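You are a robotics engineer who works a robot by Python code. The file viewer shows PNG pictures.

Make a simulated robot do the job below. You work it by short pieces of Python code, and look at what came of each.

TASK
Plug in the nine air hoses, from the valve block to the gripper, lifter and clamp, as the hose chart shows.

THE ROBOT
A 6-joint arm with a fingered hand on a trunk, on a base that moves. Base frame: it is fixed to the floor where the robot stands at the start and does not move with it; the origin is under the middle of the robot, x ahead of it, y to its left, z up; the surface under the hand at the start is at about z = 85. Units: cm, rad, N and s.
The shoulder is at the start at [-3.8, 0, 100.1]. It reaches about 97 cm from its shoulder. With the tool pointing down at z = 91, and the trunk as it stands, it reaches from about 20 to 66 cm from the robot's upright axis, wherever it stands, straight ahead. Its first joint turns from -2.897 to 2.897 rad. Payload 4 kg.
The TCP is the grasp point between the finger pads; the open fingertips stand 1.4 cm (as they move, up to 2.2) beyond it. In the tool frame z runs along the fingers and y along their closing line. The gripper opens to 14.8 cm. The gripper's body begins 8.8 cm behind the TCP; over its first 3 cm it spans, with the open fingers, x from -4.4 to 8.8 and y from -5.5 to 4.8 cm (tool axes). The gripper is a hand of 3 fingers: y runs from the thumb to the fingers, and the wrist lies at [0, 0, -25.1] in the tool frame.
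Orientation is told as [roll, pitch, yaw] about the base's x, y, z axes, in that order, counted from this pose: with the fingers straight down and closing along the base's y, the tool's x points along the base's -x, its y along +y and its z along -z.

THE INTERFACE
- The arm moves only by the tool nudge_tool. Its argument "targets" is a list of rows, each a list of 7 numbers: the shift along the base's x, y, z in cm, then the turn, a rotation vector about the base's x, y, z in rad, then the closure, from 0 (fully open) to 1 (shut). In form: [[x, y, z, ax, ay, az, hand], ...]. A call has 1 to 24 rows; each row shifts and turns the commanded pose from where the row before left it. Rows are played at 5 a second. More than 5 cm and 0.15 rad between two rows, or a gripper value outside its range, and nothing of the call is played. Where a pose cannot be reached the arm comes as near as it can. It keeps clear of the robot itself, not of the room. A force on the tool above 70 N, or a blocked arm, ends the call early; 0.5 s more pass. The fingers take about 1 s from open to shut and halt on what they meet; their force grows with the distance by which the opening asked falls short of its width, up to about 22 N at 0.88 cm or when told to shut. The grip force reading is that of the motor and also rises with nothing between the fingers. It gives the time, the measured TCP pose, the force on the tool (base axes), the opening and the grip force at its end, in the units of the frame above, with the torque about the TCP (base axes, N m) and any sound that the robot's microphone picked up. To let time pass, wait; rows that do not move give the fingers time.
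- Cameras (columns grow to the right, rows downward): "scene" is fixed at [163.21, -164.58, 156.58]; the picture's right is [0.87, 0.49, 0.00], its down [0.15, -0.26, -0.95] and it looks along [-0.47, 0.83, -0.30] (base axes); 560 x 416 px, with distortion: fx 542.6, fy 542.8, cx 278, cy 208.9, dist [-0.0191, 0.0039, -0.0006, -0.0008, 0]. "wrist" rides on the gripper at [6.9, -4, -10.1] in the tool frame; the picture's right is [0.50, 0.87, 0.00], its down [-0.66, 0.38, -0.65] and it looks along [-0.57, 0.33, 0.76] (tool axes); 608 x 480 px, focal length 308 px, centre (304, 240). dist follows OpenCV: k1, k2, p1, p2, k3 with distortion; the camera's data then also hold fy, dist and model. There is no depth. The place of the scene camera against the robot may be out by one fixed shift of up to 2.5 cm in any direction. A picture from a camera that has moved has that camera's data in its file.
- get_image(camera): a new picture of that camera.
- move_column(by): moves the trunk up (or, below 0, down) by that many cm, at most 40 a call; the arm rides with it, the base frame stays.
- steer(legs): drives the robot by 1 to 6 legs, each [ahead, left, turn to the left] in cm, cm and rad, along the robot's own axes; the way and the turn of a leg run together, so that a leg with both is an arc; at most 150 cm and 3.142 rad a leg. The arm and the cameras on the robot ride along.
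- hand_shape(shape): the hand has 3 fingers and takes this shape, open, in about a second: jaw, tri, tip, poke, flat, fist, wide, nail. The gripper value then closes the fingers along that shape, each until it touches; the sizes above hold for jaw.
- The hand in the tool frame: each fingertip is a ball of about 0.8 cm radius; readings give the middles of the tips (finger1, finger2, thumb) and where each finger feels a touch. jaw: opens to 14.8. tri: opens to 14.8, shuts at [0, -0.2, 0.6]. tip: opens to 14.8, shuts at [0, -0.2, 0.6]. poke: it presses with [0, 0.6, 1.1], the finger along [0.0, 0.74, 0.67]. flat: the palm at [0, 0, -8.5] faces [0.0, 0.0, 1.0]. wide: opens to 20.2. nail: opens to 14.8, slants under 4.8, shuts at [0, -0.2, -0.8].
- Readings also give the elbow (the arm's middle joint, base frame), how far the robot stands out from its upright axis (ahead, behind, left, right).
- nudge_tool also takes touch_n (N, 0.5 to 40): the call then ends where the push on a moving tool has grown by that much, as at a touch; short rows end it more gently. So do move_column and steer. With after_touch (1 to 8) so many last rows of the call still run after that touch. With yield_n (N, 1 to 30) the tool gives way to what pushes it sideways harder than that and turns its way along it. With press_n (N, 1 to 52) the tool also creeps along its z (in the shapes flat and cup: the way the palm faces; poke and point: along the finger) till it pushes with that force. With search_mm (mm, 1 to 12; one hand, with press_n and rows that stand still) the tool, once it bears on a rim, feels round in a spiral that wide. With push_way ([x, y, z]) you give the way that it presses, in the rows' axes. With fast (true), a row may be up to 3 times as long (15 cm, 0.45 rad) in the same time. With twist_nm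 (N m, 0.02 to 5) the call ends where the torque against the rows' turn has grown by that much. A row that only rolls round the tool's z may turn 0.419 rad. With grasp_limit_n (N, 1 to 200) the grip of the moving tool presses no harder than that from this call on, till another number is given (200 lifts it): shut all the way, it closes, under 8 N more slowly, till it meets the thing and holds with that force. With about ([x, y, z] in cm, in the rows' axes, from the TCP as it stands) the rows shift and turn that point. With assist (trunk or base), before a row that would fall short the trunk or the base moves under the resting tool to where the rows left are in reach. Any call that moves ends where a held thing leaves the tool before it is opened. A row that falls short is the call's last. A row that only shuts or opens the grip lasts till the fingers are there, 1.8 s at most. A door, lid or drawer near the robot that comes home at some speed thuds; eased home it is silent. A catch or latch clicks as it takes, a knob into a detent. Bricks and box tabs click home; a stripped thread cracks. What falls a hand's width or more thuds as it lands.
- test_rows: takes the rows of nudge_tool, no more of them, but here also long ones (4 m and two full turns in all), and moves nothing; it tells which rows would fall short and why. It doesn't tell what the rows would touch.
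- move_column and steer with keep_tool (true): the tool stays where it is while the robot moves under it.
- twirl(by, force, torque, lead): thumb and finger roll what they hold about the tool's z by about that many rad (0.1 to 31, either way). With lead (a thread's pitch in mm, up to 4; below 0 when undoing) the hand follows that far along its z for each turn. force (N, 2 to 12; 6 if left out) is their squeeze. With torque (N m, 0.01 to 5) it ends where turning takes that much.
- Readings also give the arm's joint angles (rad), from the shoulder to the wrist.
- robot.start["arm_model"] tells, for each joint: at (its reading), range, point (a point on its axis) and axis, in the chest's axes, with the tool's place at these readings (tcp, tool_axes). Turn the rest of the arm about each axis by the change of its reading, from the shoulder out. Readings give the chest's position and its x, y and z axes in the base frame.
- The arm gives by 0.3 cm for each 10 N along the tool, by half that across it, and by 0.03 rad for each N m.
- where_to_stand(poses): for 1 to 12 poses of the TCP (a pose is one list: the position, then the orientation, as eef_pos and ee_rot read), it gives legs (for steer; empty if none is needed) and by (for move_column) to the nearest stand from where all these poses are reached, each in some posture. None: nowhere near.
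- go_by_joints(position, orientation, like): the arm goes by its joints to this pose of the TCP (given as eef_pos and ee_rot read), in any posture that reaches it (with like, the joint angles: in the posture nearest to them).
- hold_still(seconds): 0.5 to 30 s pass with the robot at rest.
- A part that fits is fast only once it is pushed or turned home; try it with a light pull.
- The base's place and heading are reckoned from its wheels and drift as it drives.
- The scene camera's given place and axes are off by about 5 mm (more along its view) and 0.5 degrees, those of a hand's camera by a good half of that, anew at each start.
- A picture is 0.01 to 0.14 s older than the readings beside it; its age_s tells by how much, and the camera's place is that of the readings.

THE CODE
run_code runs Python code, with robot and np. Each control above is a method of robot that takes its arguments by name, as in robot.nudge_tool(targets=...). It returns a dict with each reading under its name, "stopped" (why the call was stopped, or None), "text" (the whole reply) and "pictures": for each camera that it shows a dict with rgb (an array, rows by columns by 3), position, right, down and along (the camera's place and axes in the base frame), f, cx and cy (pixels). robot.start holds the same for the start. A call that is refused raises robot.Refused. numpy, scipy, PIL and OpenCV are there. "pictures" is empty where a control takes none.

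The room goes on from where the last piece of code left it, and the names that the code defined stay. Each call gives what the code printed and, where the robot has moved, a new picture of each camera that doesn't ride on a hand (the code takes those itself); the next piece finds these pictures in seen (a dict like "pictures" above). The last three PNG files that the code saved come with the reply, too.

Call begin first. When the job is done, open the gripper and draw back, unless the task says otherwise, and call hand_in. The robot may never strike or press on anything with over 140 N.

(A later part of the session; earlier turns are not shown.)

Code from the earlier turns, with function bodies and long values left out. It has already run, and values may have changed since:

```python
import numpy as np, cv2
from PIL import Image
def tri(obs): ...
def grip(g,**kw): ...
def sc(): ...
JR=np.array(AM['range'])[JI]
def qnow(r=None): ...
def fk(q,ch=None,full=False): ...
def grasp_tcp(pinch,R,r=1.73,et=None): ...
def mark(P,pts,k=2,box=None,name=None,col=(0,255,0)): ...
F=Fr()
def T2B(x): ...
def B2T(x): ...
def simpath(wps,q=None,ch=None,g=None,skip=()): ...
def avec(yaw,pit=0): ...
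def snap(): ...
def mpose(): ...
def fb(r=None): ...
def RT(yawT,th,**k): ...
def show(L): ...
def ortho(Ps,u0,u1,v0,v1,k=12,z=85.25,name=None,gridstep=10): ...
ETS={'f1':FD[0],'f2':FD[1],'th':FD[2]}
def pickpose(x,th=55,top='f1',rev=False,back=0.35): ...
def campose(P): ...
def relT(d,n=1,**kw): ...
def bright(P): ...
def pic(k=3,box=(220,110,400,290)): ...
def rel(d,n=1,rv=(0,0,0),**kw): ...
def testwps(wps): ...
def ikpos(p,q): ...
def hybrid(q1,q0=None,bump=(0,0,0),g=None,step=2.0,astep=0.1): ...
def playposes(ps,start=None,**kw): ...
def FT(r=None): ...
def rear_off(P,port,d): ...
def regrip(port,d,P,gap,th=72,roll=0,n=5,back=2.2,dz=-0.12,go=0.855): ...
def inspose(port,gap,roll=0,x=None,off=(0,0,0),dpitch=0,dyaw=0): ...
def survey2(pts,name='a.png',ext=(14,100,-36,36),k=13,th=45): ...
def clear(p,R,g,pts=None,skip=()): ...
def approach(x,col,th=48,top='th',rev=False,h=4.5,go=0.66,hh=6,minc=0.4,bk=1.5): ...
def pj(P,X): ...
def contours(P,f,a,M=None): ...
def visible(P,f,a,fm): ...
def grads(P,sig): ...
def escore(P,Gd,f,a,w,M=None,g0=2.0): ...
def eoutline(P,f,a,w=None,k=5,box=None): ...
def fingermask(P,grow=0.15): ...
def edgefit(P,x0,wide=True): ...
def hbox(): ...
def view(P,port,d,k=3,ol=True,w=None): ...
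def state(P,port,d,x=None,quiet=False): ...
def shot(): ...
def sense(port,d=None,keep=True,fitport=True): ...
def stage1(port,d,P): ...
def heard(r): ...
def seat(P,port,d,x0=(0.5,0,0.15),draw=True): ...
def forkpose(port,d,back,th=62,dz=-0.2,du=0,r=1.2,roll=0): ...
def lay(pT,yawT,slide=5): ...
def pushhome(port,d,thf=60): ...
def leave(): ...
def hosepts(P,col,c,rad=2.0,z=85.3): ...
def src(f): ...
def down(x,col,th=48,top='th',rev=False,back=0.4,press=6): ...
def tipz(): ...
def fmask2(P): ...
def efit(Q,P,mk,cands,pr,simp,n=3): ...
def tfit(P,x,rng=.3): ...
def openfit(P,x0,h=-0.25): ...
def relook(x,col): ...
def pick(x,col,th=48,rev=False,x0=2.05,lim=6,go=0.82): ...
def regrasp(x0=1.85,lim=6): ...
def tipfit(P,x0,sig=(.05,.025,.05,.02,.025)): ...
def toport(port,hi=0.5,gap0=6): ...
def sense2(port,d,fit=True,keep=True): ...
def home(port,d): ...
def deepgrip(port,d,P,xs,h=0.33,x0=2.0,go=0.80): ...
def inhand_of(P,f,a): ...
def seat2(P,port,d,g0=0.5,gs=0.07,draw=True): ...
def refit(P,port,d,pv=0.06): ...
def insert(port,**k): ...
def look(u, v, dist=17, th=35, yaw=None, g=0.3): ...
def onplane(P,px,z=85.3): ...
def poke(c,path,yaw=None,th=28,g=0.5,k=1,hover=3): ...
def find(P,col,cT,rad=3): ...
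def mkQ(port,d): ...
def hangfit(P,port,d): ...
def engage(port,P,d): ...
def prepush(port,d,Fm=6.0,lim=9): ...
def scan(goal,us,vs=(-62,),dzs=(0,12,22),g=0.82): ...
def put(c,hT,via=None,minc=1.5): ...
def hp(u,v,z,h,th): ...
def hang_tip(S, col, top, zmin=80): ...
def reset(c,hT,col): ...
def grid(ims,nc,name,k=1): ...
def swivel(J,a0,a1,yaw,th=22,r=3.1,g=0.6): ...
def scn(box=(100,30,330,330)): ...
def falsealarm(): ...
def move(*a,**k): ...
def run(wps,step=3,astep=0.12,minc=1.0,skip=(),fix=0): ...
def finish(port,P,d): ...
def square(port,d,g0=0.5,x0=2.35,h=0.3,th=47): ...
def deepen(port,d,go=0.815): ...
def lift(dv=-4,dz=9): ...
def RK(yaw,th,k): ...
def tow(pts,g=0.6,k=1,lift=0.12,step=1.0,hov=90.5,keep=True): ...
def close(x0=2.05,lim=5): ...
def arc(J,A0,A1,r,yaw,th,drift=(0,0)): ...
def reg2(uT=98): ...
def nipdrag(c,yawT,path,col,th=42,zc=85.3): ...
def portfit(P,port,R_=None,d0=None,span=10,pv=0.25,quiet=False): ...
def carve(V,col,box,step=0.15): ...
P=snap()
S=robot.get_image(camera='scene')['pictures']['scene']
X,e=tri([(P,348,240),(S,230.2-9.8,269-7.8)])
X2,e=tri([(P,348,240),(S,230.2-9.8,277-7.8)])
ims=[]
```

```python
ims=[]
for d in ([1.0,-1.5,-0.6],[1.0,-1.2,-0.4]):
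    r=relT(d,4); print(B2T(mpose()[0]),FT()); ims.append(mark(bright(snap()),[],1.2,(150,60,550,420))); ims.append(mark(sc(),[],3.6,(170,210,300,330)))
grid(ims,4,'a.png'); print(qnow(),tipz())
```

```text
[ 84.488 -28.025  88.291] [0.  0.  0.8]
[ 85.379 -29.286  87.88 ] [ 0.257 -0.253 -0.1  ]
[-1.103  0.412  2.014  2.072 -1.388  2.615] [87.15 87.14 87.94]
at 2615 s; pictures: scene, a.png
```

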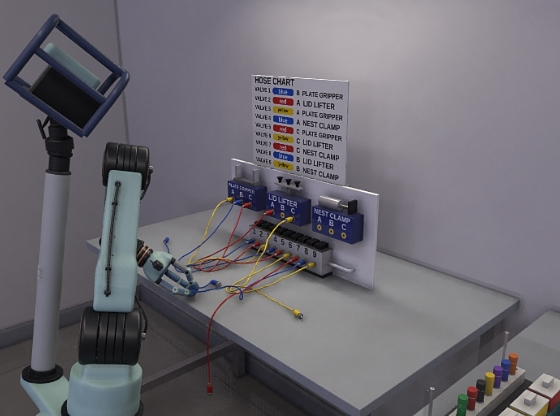

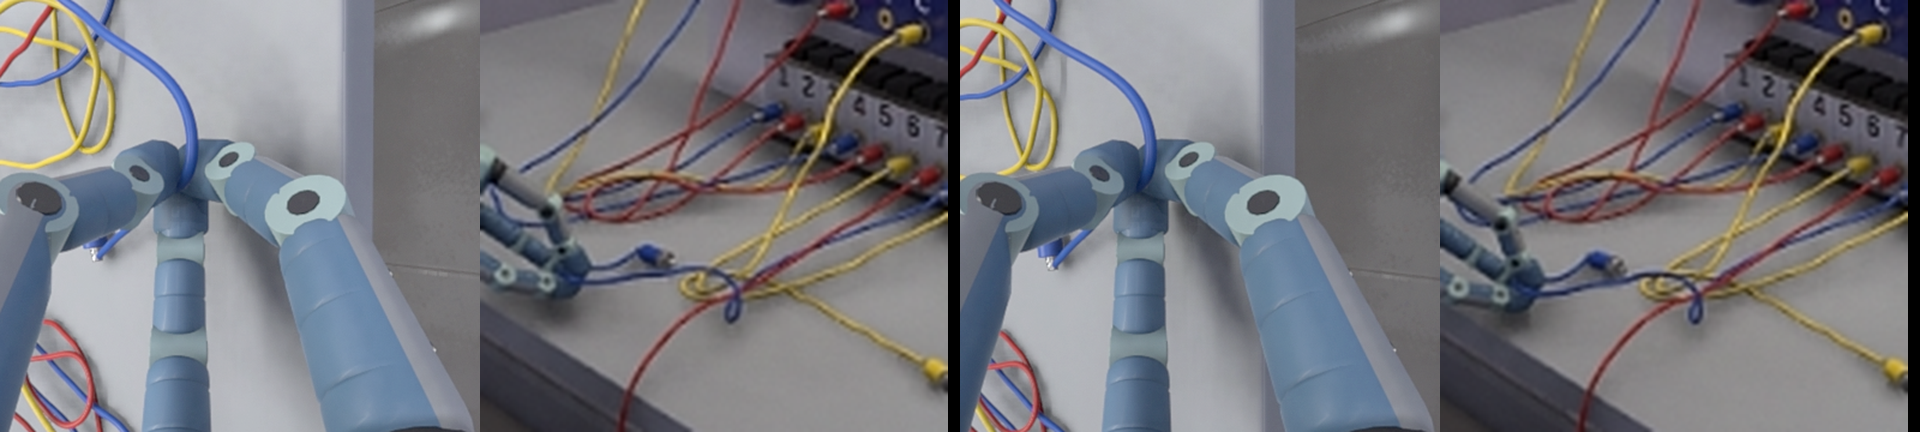

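```python
ims=[]
relT([-1.0,1.5,-0.3],3)
grip(0.8); pic(2,(150,80,450,380))
Rt=mpose()[1]; rel(-2.5*Rt[:,2],4); pic(2,(150,80,450,380)); rel([0,0,7],4); fb()
P=look(84,-19,dist=22); ims.append(mark(bright(P),[],1.25))
x=find(P,'b',(81,-18),5)
grid(ims,3,'a.png')
```

```text
r [2.312 2.257 2.27 ] z [0.52 0.58 0.63] w 2.95 gf 0.2 F [-0.4, 0.8, 0.2] touch None [] None
move [-0.56 -0.12  2.2  -0.33  0.29  2.35] (7.61, 'tip1', 'table') (0, 0, 0) cost 5.7 up -0.5
Traceback (most recent call last):
  File "code250", line 7, in <module>
    x=find(P,'b',(81,-18),5)
  File "code140", line 2, in find
    bl=blobs(P,col,T2B([cT[0],cT[1],85])[:2],rad); x,e=locate(P,col,bl[0][:2]); x,s,w=tfit(P,x); show([(x,s/w.sum())]); return x
                                                                    ~~^^^
IndexError: list index out of range
at 2629 s; pictures: scene
```

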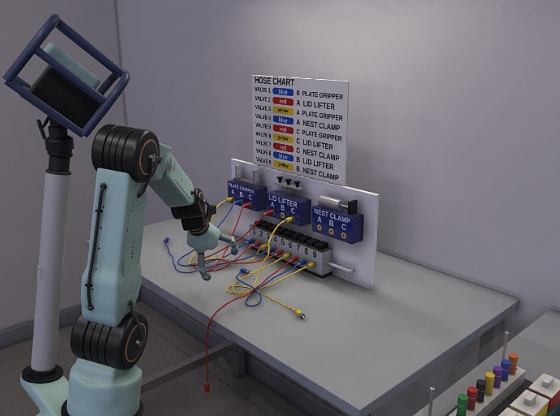

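```python
ims.append(mark(sc(),[],4,(190,220,320,330)))
grid(ims,2,'a.png')
Image.fromarray(ortho([P],70,115,-34,8,k=20)).save('b.png')
```

```text
at 2629 s; pictures: a.png, b.png
```

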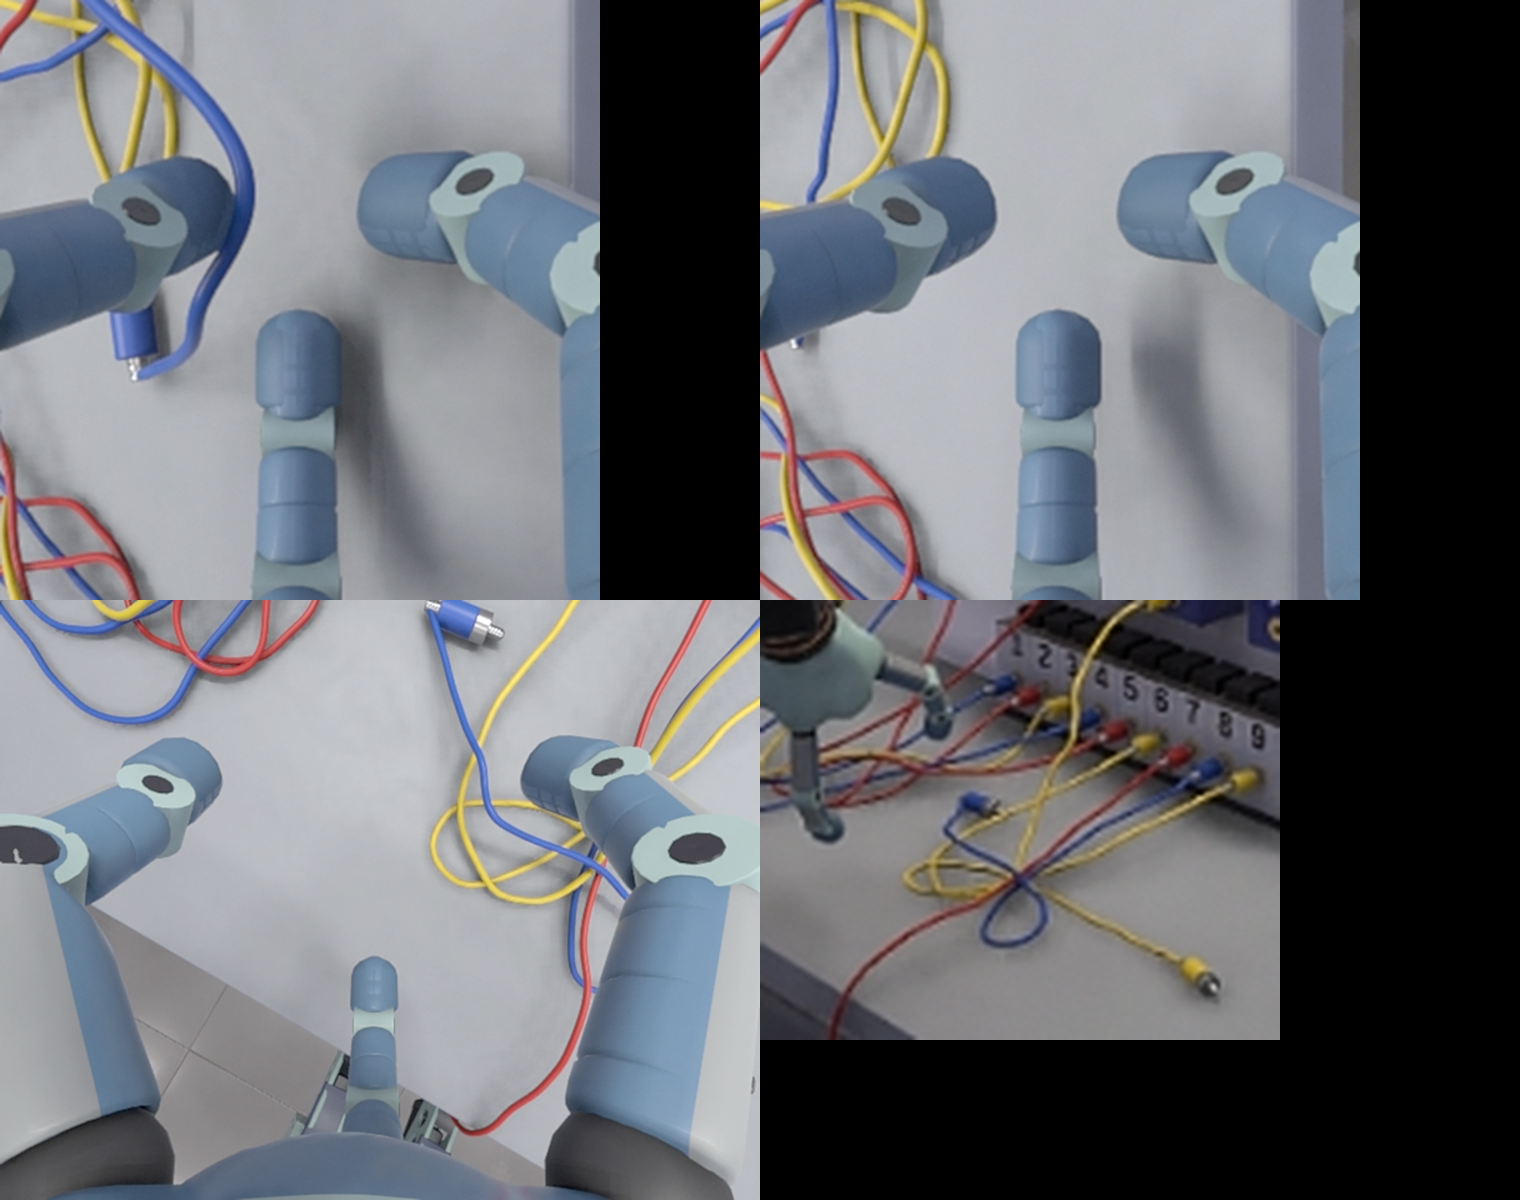

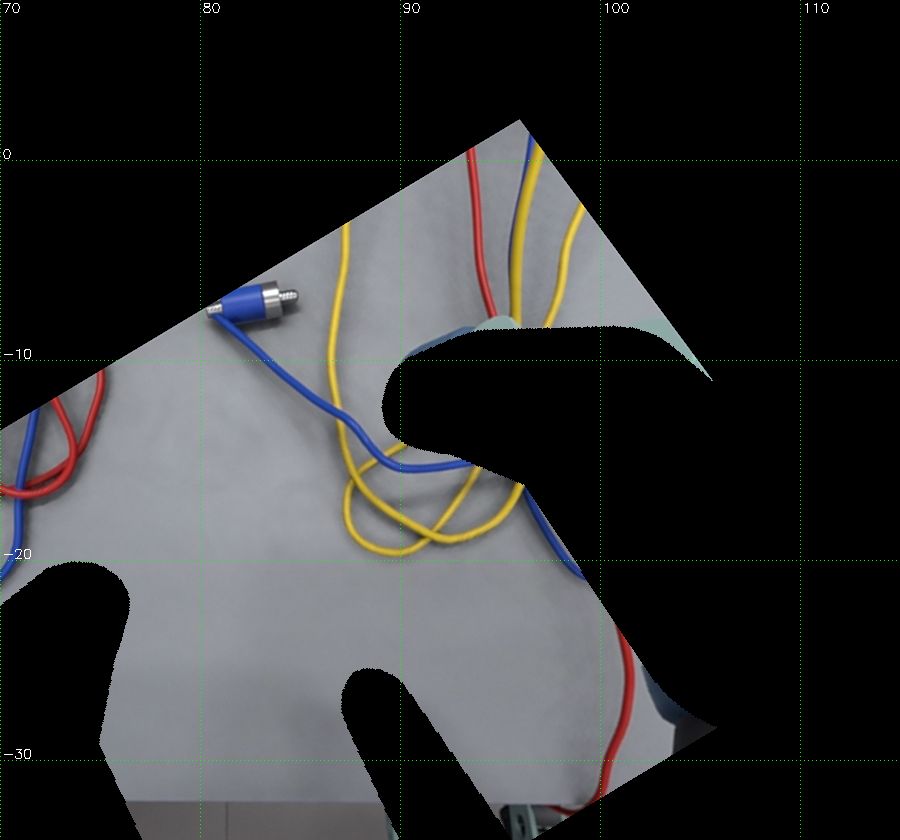

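```python
ims=[]
P=look(82,-7,dist=16); x=find(P,'b',(82.5,-7),4)
Image.fromarray(ortho([P],70,96,-18,6,k=36)).save('b.png'); Image.fromarray(mark(bright(P),[],1.5)).save('a.png')
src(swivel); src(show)
```

```text
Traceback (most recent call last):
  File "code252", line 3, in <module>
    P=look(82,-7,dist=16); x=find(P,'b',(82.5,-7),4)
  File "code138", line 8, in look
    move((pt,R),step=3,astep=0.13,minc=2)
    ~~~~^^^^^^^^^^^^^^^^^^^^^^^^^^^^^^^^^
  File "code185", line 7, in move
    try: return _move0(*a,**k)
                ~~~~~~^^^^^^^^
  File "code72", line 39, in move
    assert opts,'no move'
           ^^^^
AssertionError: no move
at 2629 s; pictures: none, as the robot has not moved
```

```python
for kw in (dict(dist=19,th=50),dict(dist=20,th=55,yaw=100),dict(dist=22,th=45)):
    try:
        P=look(82,-8,**kw); break
    except AssertionError as e: print(kw,e)
x=find(P,'b',(82.5,-7),4)
Image.fromarray(ortho([P],70,96,-18,6,k=36)).save('b.png'); Image.fromarray(mark(bright(P),[],1.5)).save('a.png')
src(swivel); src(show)
```

```text
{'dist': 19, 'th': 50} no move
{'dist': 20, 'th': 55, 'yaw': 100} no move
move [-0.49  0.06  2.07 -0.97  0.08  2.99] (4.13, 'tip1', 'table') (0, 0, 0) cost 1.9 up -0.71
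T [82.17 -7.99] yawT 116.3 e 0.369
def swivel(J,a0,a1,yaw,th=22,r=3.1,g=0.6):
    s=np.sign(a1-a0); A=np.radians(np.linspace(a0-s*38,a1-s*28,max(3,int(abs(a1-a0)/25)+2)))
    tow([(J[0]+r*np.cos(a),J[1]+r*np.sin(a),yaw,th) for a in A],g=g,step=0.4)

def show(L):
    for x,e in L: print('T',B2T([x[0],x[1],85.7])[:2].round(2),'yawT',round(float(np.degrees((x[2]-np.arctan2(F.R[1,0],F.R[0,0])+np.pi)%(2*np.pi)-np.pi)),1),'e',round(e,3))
at 2630 s; pictures: scene, b.png, a.png
```

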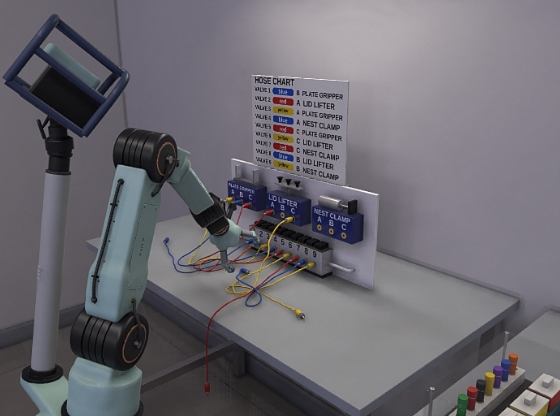

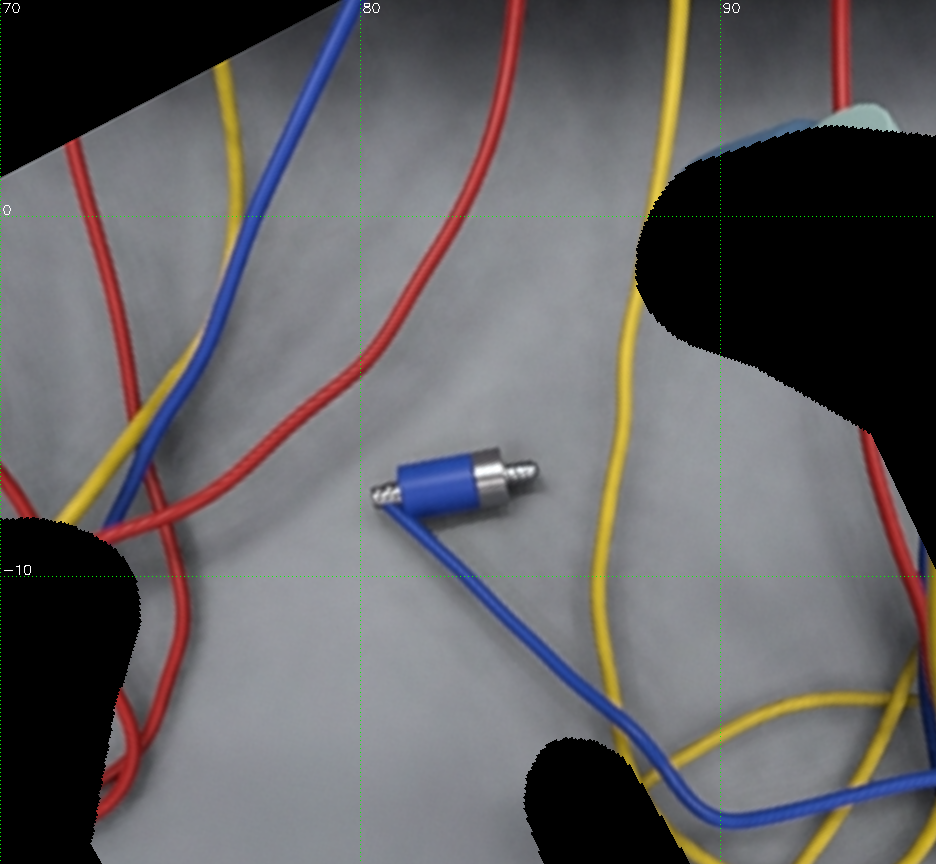

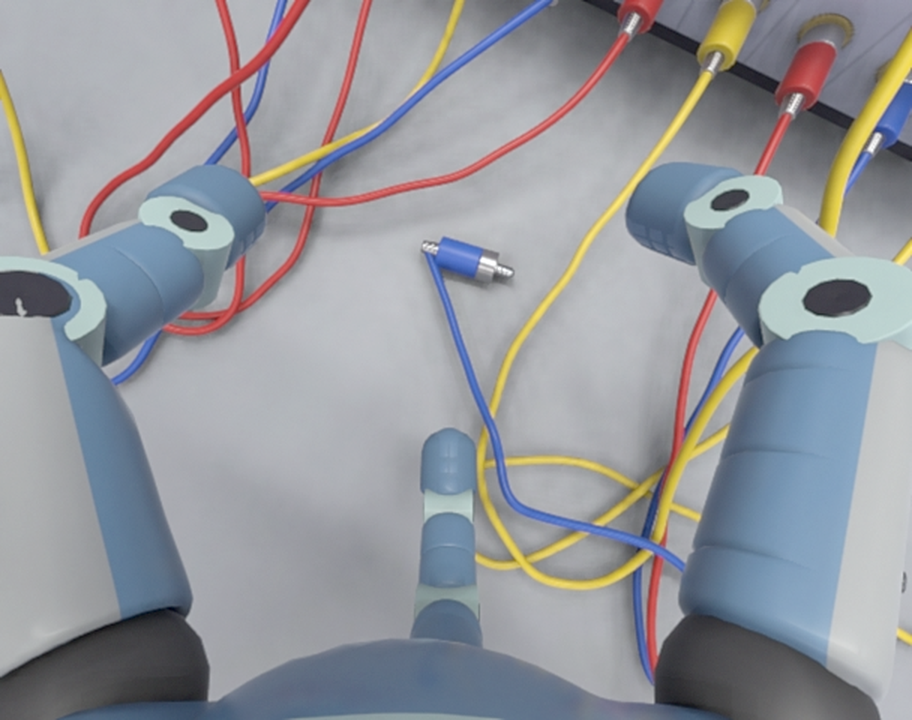

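```python
ims=[]
pts=[(84.4,-9.2),(83.7,-7.5),(83.0,-6.1),(81.9,-5.1),(80.7,-4.7),(82.3,-5.6),(82.8,-7.2)]
try:
    tow([(u,v,108,30) for u,v in pts],g=0.62,k=1,step=0.5)
finally: grid(ims,4,'a.png')
```

```text
[(6.37, 'cam', 'lA'), (4.54, 'cam', 'lA'), (3.0, 'cam', 'lA'), (1.79, 'cam', 'lA'), (1.41, 'cam', 'lA'), (2.35, 'cam', 'lA'), (4.0, 'cam', 'lA')] (4.74, 'tip1', 'table')
move [-0.49  0.27  1.67 -0.33  0.52  2.47] (4.89, 'tip1', 'table') (0, 0, 0) cost 2.1 up -0.75
{'q': array([-0.49,  0.38,  1.62, -0.38,  0.46,  2.53]), 'maxstep': 0.06, 'margin': 0.46, 'err': 0.01, 'min5': 0.42, 'cl': (1.41, 'cam', 'lA')}
touch [ 0.18  0.02 -0.11] [0.7, 0.4, 0.3] [None, [-3.19, 1.85, 1.37], None]
[ 0.2 -1.  -0.5] None [-0.17 -0.11 -0.21]
[ 0.4  0.4 -0.9] None [0.02 0.12 0.08]
[ 0.2 -0.9  0.2] None [-0.07 -0.02 -0.06]
[ 1.1 -0.7  0. ] None [0.12 0.02 0.12]
[ 0.3  0.5 -0.5] None [ 0.02  0.03 -0.06]
[ 0.3  0.5 -0.2] None [-0.02 -0.07  0.05]
at 2647 s; pictures: scene, a.png
```

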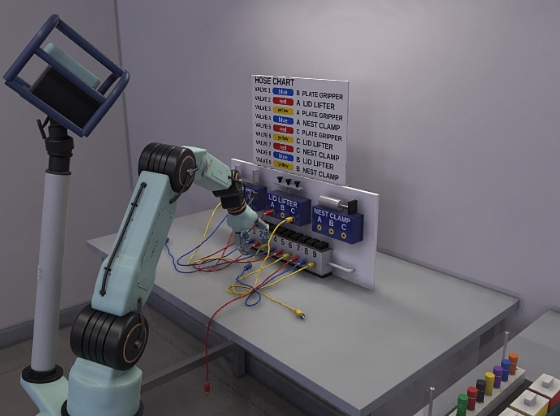

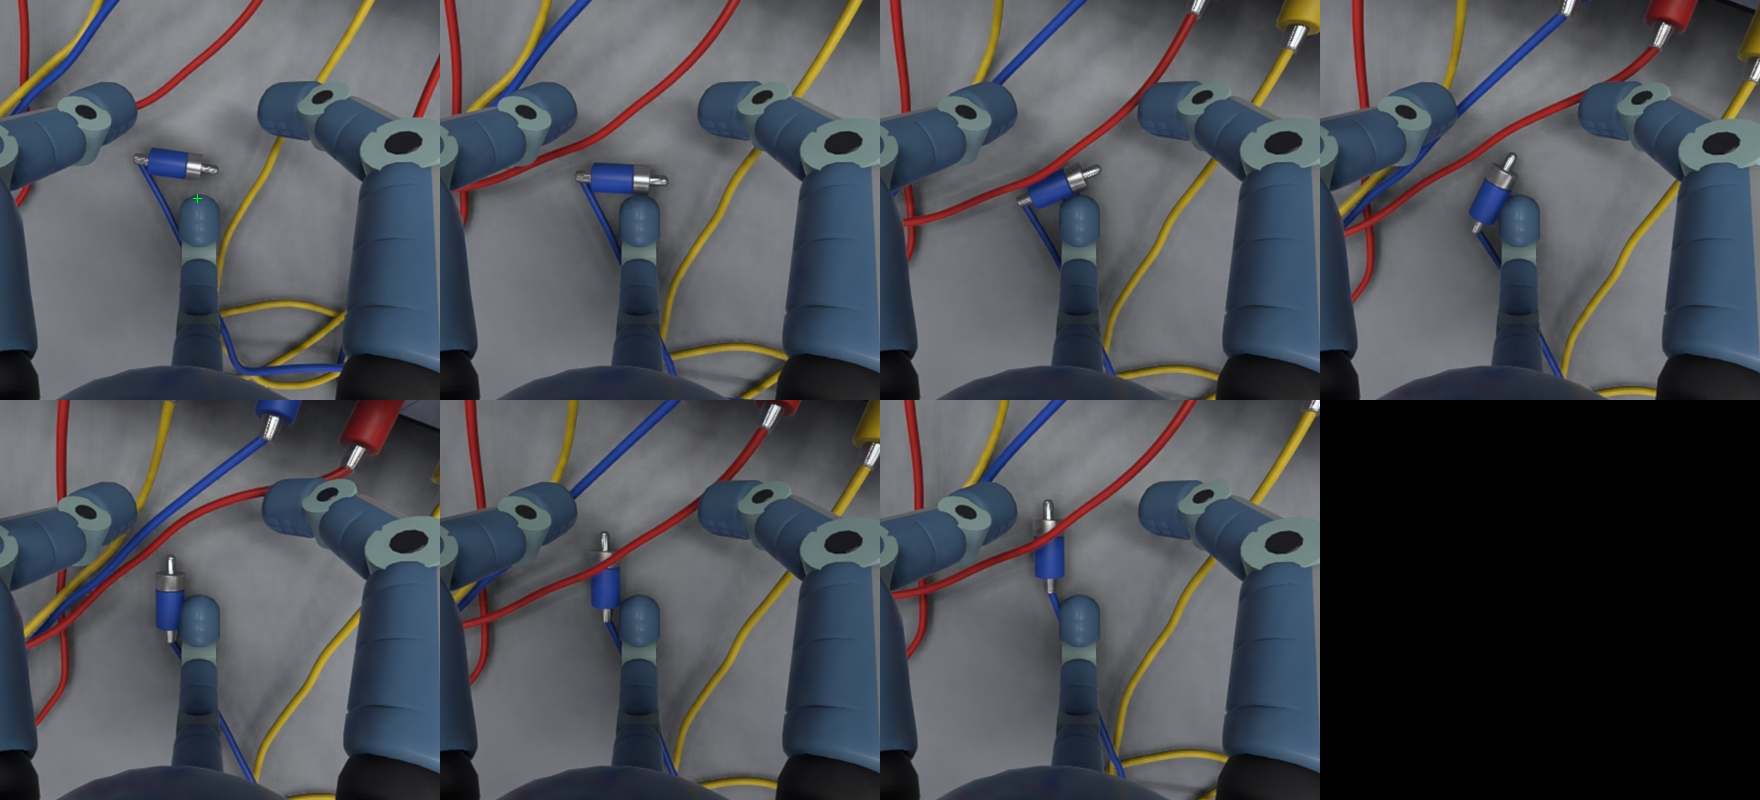

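```python
ims=[]
P=snap()
Image.fromarray(ortho([P],70,96,-18,6,k=30)).save('b.png'); Image.fromarray(mark(bright(P),[],1.3)).save('a.png'); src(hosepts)
```

```text
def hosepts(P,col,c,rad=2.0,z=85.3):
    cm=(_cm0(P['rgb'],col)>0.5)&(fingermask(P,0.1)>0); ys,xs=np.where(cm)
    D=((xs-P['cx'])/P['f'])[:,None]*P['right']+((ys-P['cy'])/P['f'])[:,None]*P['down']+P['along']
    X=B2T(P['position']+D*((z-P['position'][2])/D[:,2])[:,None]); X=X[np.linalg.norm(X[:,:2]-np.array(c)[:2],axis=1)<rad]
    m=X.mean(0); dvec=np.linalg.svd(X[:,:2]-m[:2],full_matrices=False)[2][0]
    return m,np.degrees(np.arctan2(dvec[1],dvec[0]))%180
at 2647 s; pictures: b.png, a.png
```

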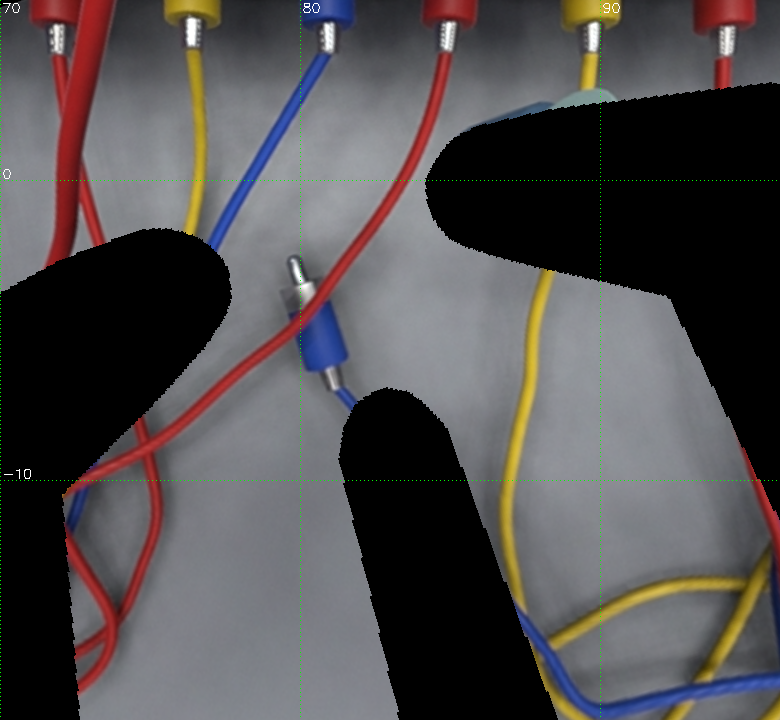

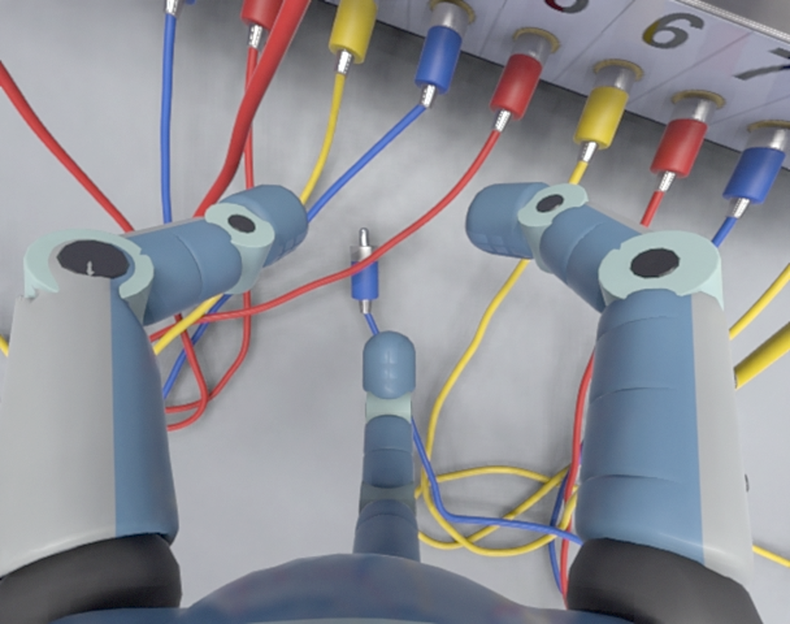

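```python
ims=[]
yawT=122; th=46; c=(82.9,-8.6)
R=RT(yawT,th,top='th'); pp=lambda c,z: (grasp_tcp(T2B([c[0],c[1],z]),R,1.0,ETS['th']),R)
grip(0.84,grasp_limit_n=8)
move((pp(c,92)[0]-5*F.R@avec(np.radians(yawT)),R),then=[pp(c,88.5),pp(c,86)],step=3,astep=0.13); run([pp(c,88.3)],minc=0.3)
P=snap(); m,an=hosepts(P,'b',c,1.2,85.7); print('hose at',m,an); ims.append(mark(bright(P),[T2B(m)],2,(150,60,450,380)))
grid(ims,3,'a.png')
```

```text
move [-0.41  0.05  2.14  2.08  0.07  0.88] (5.83, 'kn0', 'lC') (0, 0, 0) cost 6.8 up -0.68
hose at [83.37  -9.523 85.7  ] 131.53658881928976
at 2653 s; pictures: scene, a.png
```

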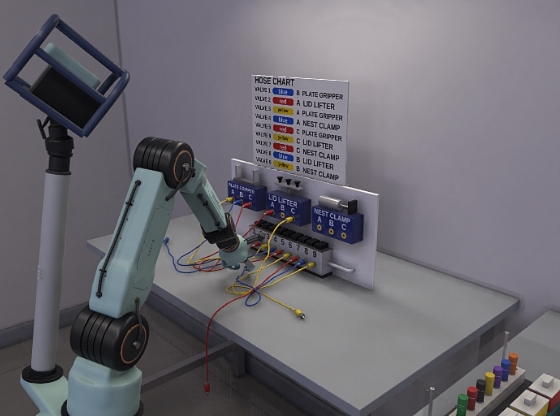

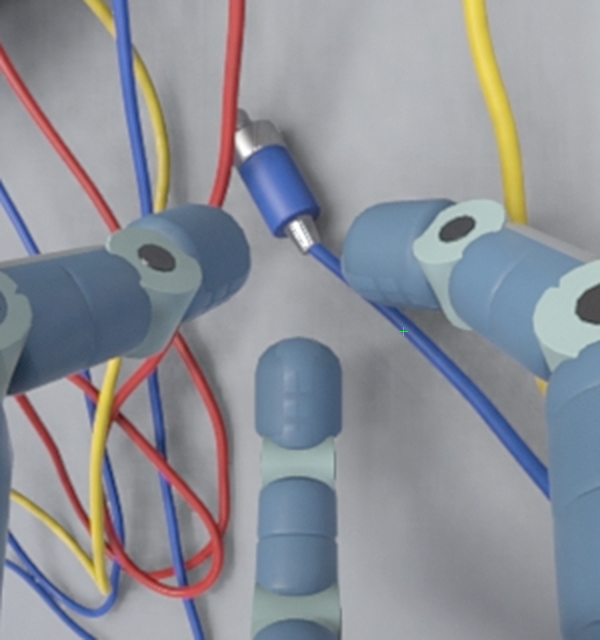

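```python
ims=[]
m=np.array([82.6,-8.65])
rel(pp(m,87.2)[0]-campose(P)[0],3)
r=rel([0,0,-2.0],7,touch_n=2); print(B2T(mpose()[0]),r['force'],r.get('touch'),tipz()); pic(1.5,(150,60,450,380))
grip(1.0); fb(); pic(1.5,(150,60,450,380))
for dlt in [(1,-3,0.2),(0.8,-3,0)]:
    r=relT(list(dlt),5); fb(); pic(1.5,(150,60,450,380))
grid(ims,4,'a.png')
```

```text
[82.585 -8.72  86.913] [-0.7, 0.3, 0.2] [[1.4, 1.31, 1.55], None, None] [85.77 85.73 87.84]
r [0.892 0.902 0.58 ] z [0.9  0.88 0.78] w 0.0 gf 5.8 F [0.4, -0.6, -0.1] touch None [] None
r [0.81  0.798 0.492] z [0.79 0.92 0.77] w 0.0 gf 8.0 F [0.0, 0.7, -0.4] touch None [] None
Traceback (most recent call last):
  File "code257", line 8, in <module>
    r=relT(list(dlt),5); fb(); pic(1.5,(150,60,450,380))
  File "code52", line 2, in relT
    def relT(d,n=1,**kw): return rel(F.R@np.array(d,float),n,**kw)
                                 ~~~^^^^^^^^^^^^^^^^^^^^^^^^^^^^^^
  File "code63", line 11, in rel
    assert 'out of reach' not in r['text'], [l for l in r['text'].split('\n') if 'out of reach' in l]
           ^^^^^^^^^^^^^^^^^^^^^^^^^^^^^^^
AssertionError: ['out of reach, approached as far as the arm can: row 4 (row 4: joint 4 at its end (1 is at the shoulder); short by 0.7 cm and 0.017 rad)']
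at 2663 s; pictures: scene
```

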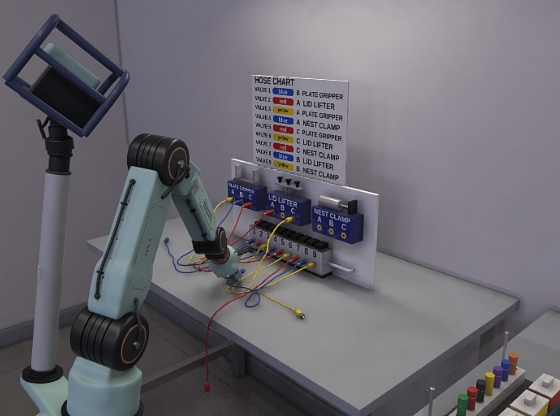

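```python
fb(); print(qnow(),B2T(mpose()[0]),tipz()); P=pic(1.5,(150,60,450,380))
grid(ims,4,'a.png')
```

```text
r [0.81  0.798 0.492] z [0.79 0.92 0.77] w 0.0 gf 7.9 F [0.9, -0.1, -0.8] touch None [] None
[-0.431  0.173  2.183  2.862  0.201  0.112] [ 84.194 -13.313  87.155] [86.26 86.23 86.97]
at 2665 s; pictures: a.png
```

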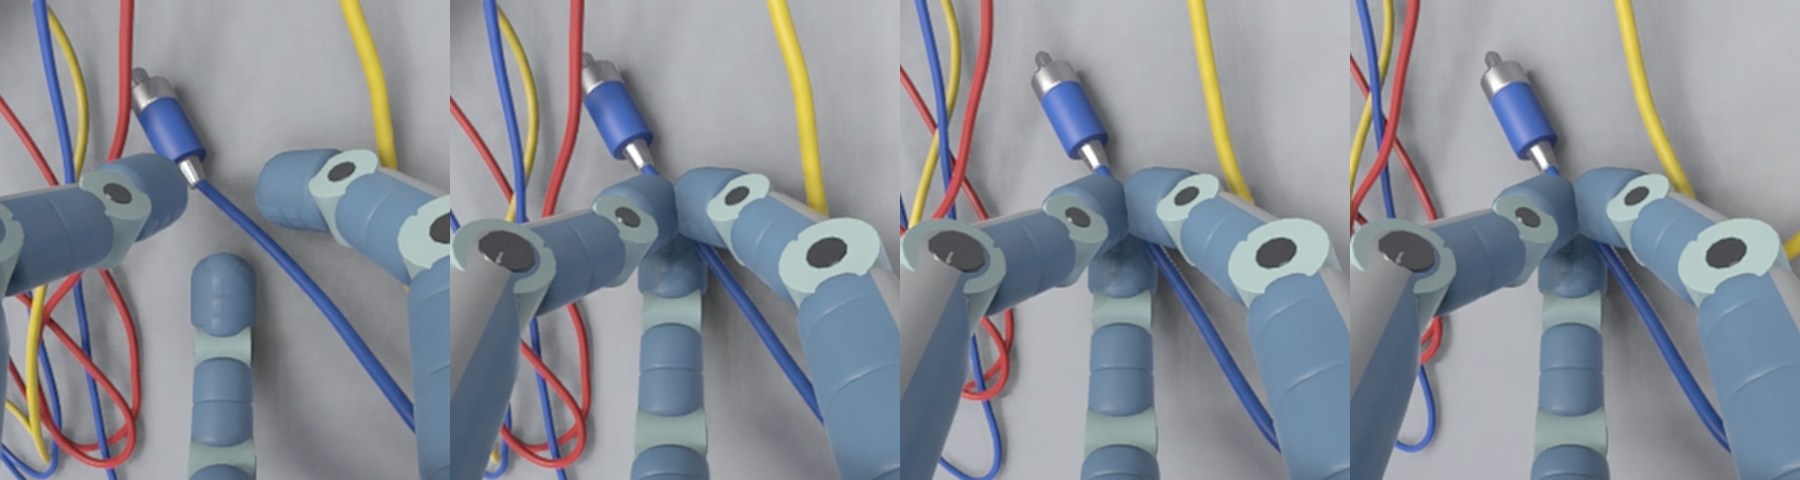

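```python
ims=[]
grip(0.84); pic(1.5,(150,60,450,380)); grip(0.7); pic(1.5,(150,60,450,380))
relT([0,0.5,3],4); P=pic(1.5,(150,60,450,380)); x=find(P,'b',(82,-9.5),4)
grid(ims,4,'a.png'); print(qnow(),JR)
Image.fromarray(ortho([P],70,96,-20,4,k=26)).save('b.png')
```

```text
T [81.39 -8.43] yawT 102.3 e 1.314
[-0.433  0.117  2.147  2.656  0.113  0.323] [[-2.862  2.862]
 [-0.5    2.059]
 [ 0.035  2.566]
 [-2.862  2.862]
 [-2.007  2.007]
 [-3.002  3.002]]
at 2673 s; pictures: scene, a.png, b.png
```

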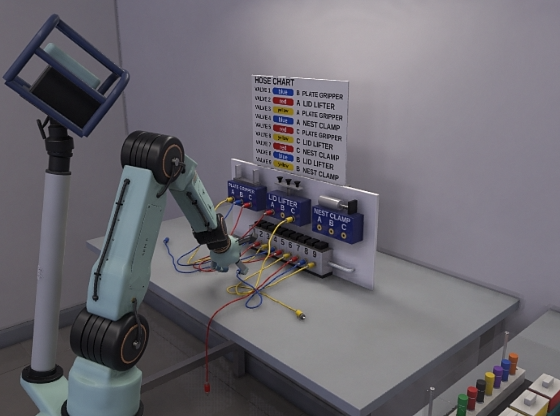

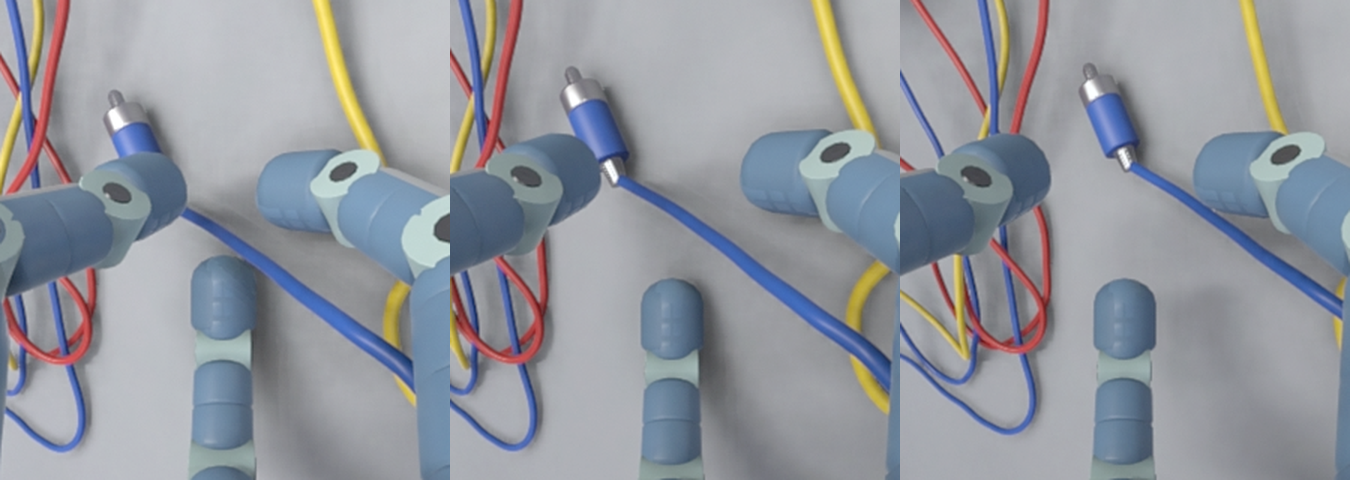

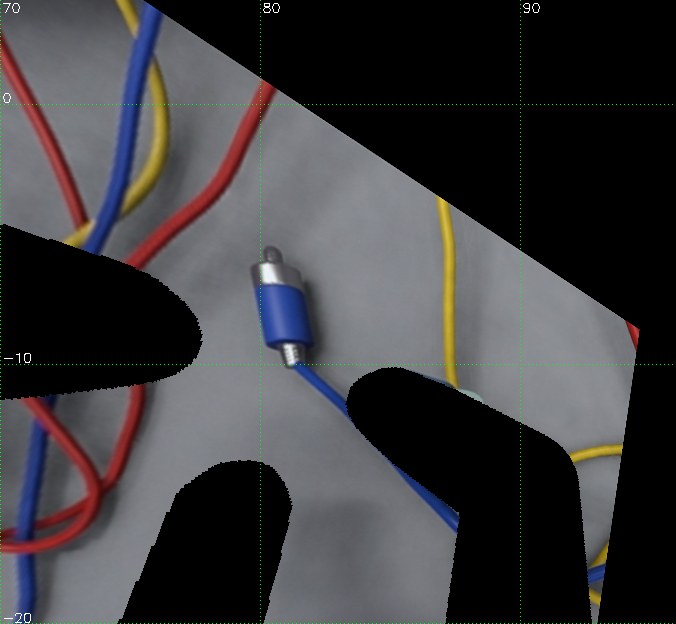

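```python
ims=[]
scan(pickpose(x,48,'th'),[108.7],[-60.9],[0])
relT([0,-3,3],3)
x,e=approach(x,'b',hh=1); print(qnow()); pic(2,(150,60,450,380)); grid(ims,3,'a.png')
```

```text
108.7 -60.9 0 [([-0.59, 0.3, 2.02, 1.1, -0.38, 2.23], 0.55, (9.4, 'tip2', 'v4')), ([-0.59, 0.3, 2.02, -2.04, 0.38, -0.91], 0.55, (9.4, 'tip2', 'v4'))]
move [-0.63  0.17  2.04  1.4  -0.38  1.94] (4.69, 'tip0', 'table') (0, 0, 0) cost 3.9 up -0.67
T [81.38 -8.47] yawT 109.2 e 0.087
T [81.39 -8.45] yawT 102.7 e 1.402
[-0.625  0.201  2.026  1.367 -0.384  1.967]
at 2678 s; pictures: scene, a.png
```

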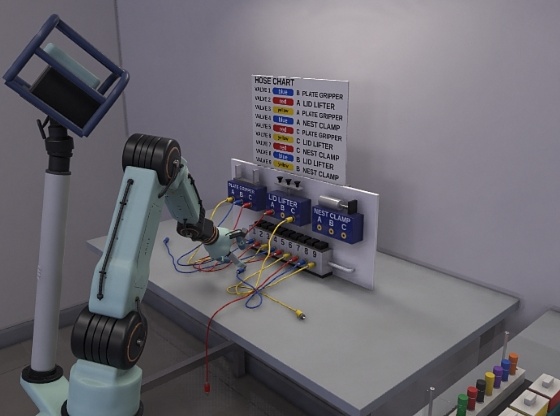

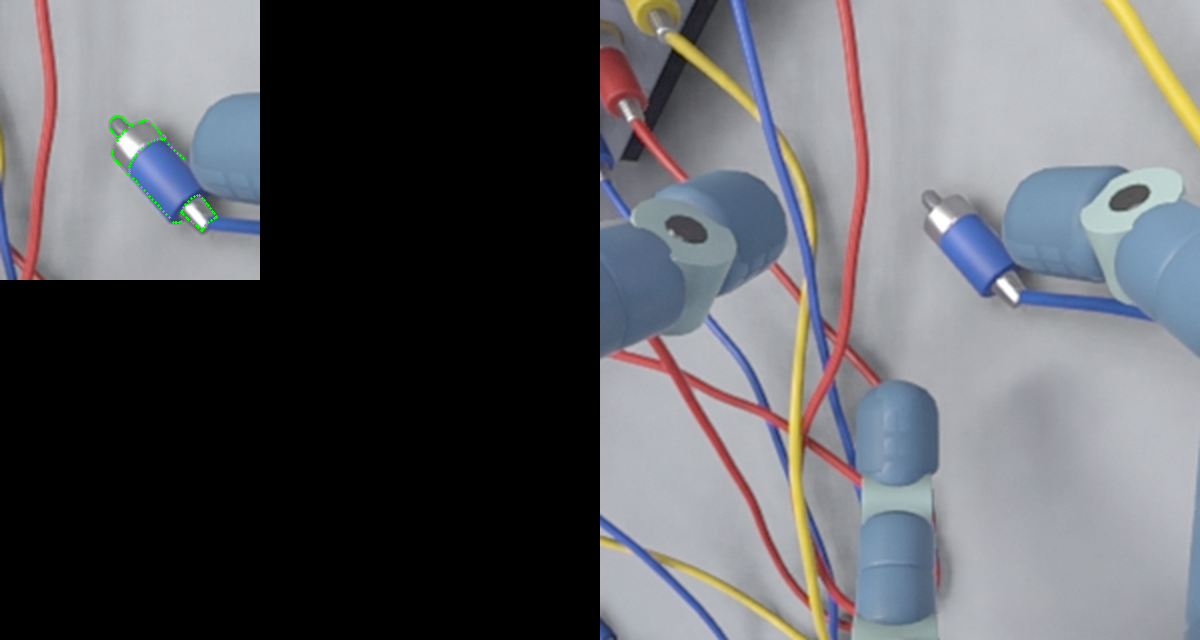

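```python
ims=[]
try: pick(x,'b')
finally: pic(2,(150,60,450,380)); grid(ims,3,'a.png')
```

```text
hover fit [-0.05  0.11 -0.01] 1.33
  touch at [-0.1  -0.11  0.12] [[1.87, 1.66, 1.14], None, None]
  open fit [ 1.95 -0.03 -0.27 -0.01  0.  ] 1.27
  closed 1.97 4.2 7.9 [-0.  -0.2  3. ] [-0.11 -0.06 -0.2 ]
  pressed [ 0.2 -1.1  5.5] [-0.13 -0.12 -0.38]
r [1.428 1.411 0.97 ] z [0.49 0.52 0.4 ] w 1.35 gf 4.7 F [0.9, -0.8, -0.1] touch [[0.75, 0.61, 0.66], [-0.69, 0.66, 0.61], [0.02, -0.4, 0.81]] [] None
   inhand [ 2.315 -0.007 -0.068  0.002 -0.039] 101
at 2693 s; pictures: scene, a.png
```

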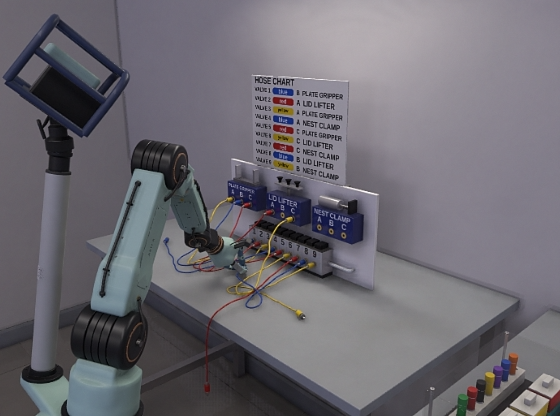

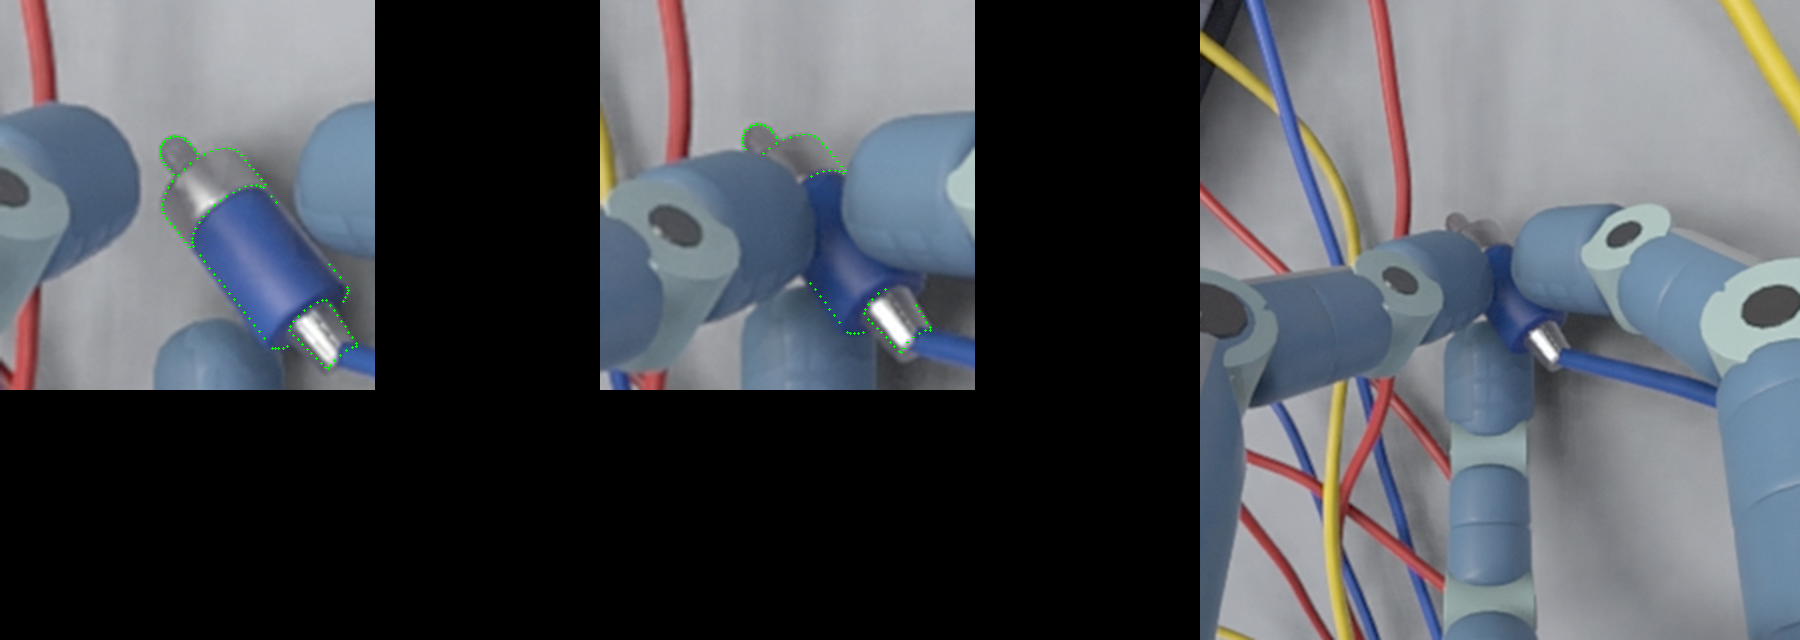

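```python
ims=[]
try: regrasp(x0=1.7)
finally: pic(2,(150,60,450,380)); grid(ims,3,'a.png')
import inspect
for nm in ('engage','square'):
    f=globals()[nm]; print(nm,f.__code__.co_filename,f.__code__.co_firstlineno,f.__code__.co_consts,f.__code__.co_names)
```

```text
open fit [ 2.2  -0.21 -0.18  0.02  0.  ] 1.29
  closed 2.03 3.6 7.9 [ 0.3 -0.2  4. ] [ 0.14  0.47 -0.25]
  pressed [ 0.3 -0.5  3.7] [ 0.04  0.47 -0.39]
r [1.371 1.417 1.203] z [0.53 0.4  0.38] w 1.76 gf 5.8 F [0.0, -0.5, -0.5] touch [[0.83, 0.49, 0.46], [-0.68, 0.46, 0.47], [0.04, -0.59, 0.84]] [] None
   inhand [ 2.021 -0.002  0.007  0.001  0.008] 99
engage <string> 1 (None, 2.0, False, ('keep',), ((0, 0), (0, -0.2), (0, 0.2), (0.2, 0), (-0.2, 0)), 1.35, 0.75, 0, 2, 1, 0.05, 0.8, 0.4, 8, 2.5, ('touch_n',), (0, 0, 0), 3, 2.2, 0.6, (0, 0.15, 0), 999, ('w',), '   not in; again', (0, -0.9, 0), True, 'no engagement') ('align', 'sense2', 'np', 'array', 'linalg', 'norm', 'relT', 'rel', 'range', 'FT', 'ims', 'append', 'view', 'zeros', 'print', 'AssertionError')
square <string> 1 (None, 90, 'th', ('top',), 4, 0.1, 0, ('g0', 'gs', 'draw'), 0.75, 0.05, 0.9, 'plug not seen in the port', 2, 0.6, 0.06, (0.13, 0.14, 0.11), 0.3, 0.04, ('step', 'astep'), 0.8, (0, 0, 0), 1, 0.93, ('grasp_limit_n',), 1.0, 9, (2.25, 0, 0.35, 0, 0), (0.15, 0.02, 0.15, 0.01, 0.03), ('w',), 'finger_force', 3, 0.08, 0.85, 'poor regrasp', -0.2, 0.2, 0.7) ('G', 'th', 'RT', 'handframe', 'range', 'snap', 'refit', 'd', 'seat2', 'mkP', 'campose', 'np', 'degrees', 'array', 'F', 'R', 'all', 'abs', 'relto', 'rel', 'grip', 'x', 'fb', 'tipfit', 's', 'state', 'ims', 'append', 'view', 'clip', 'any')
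at 2704 s; pictures: scene, a.png
```

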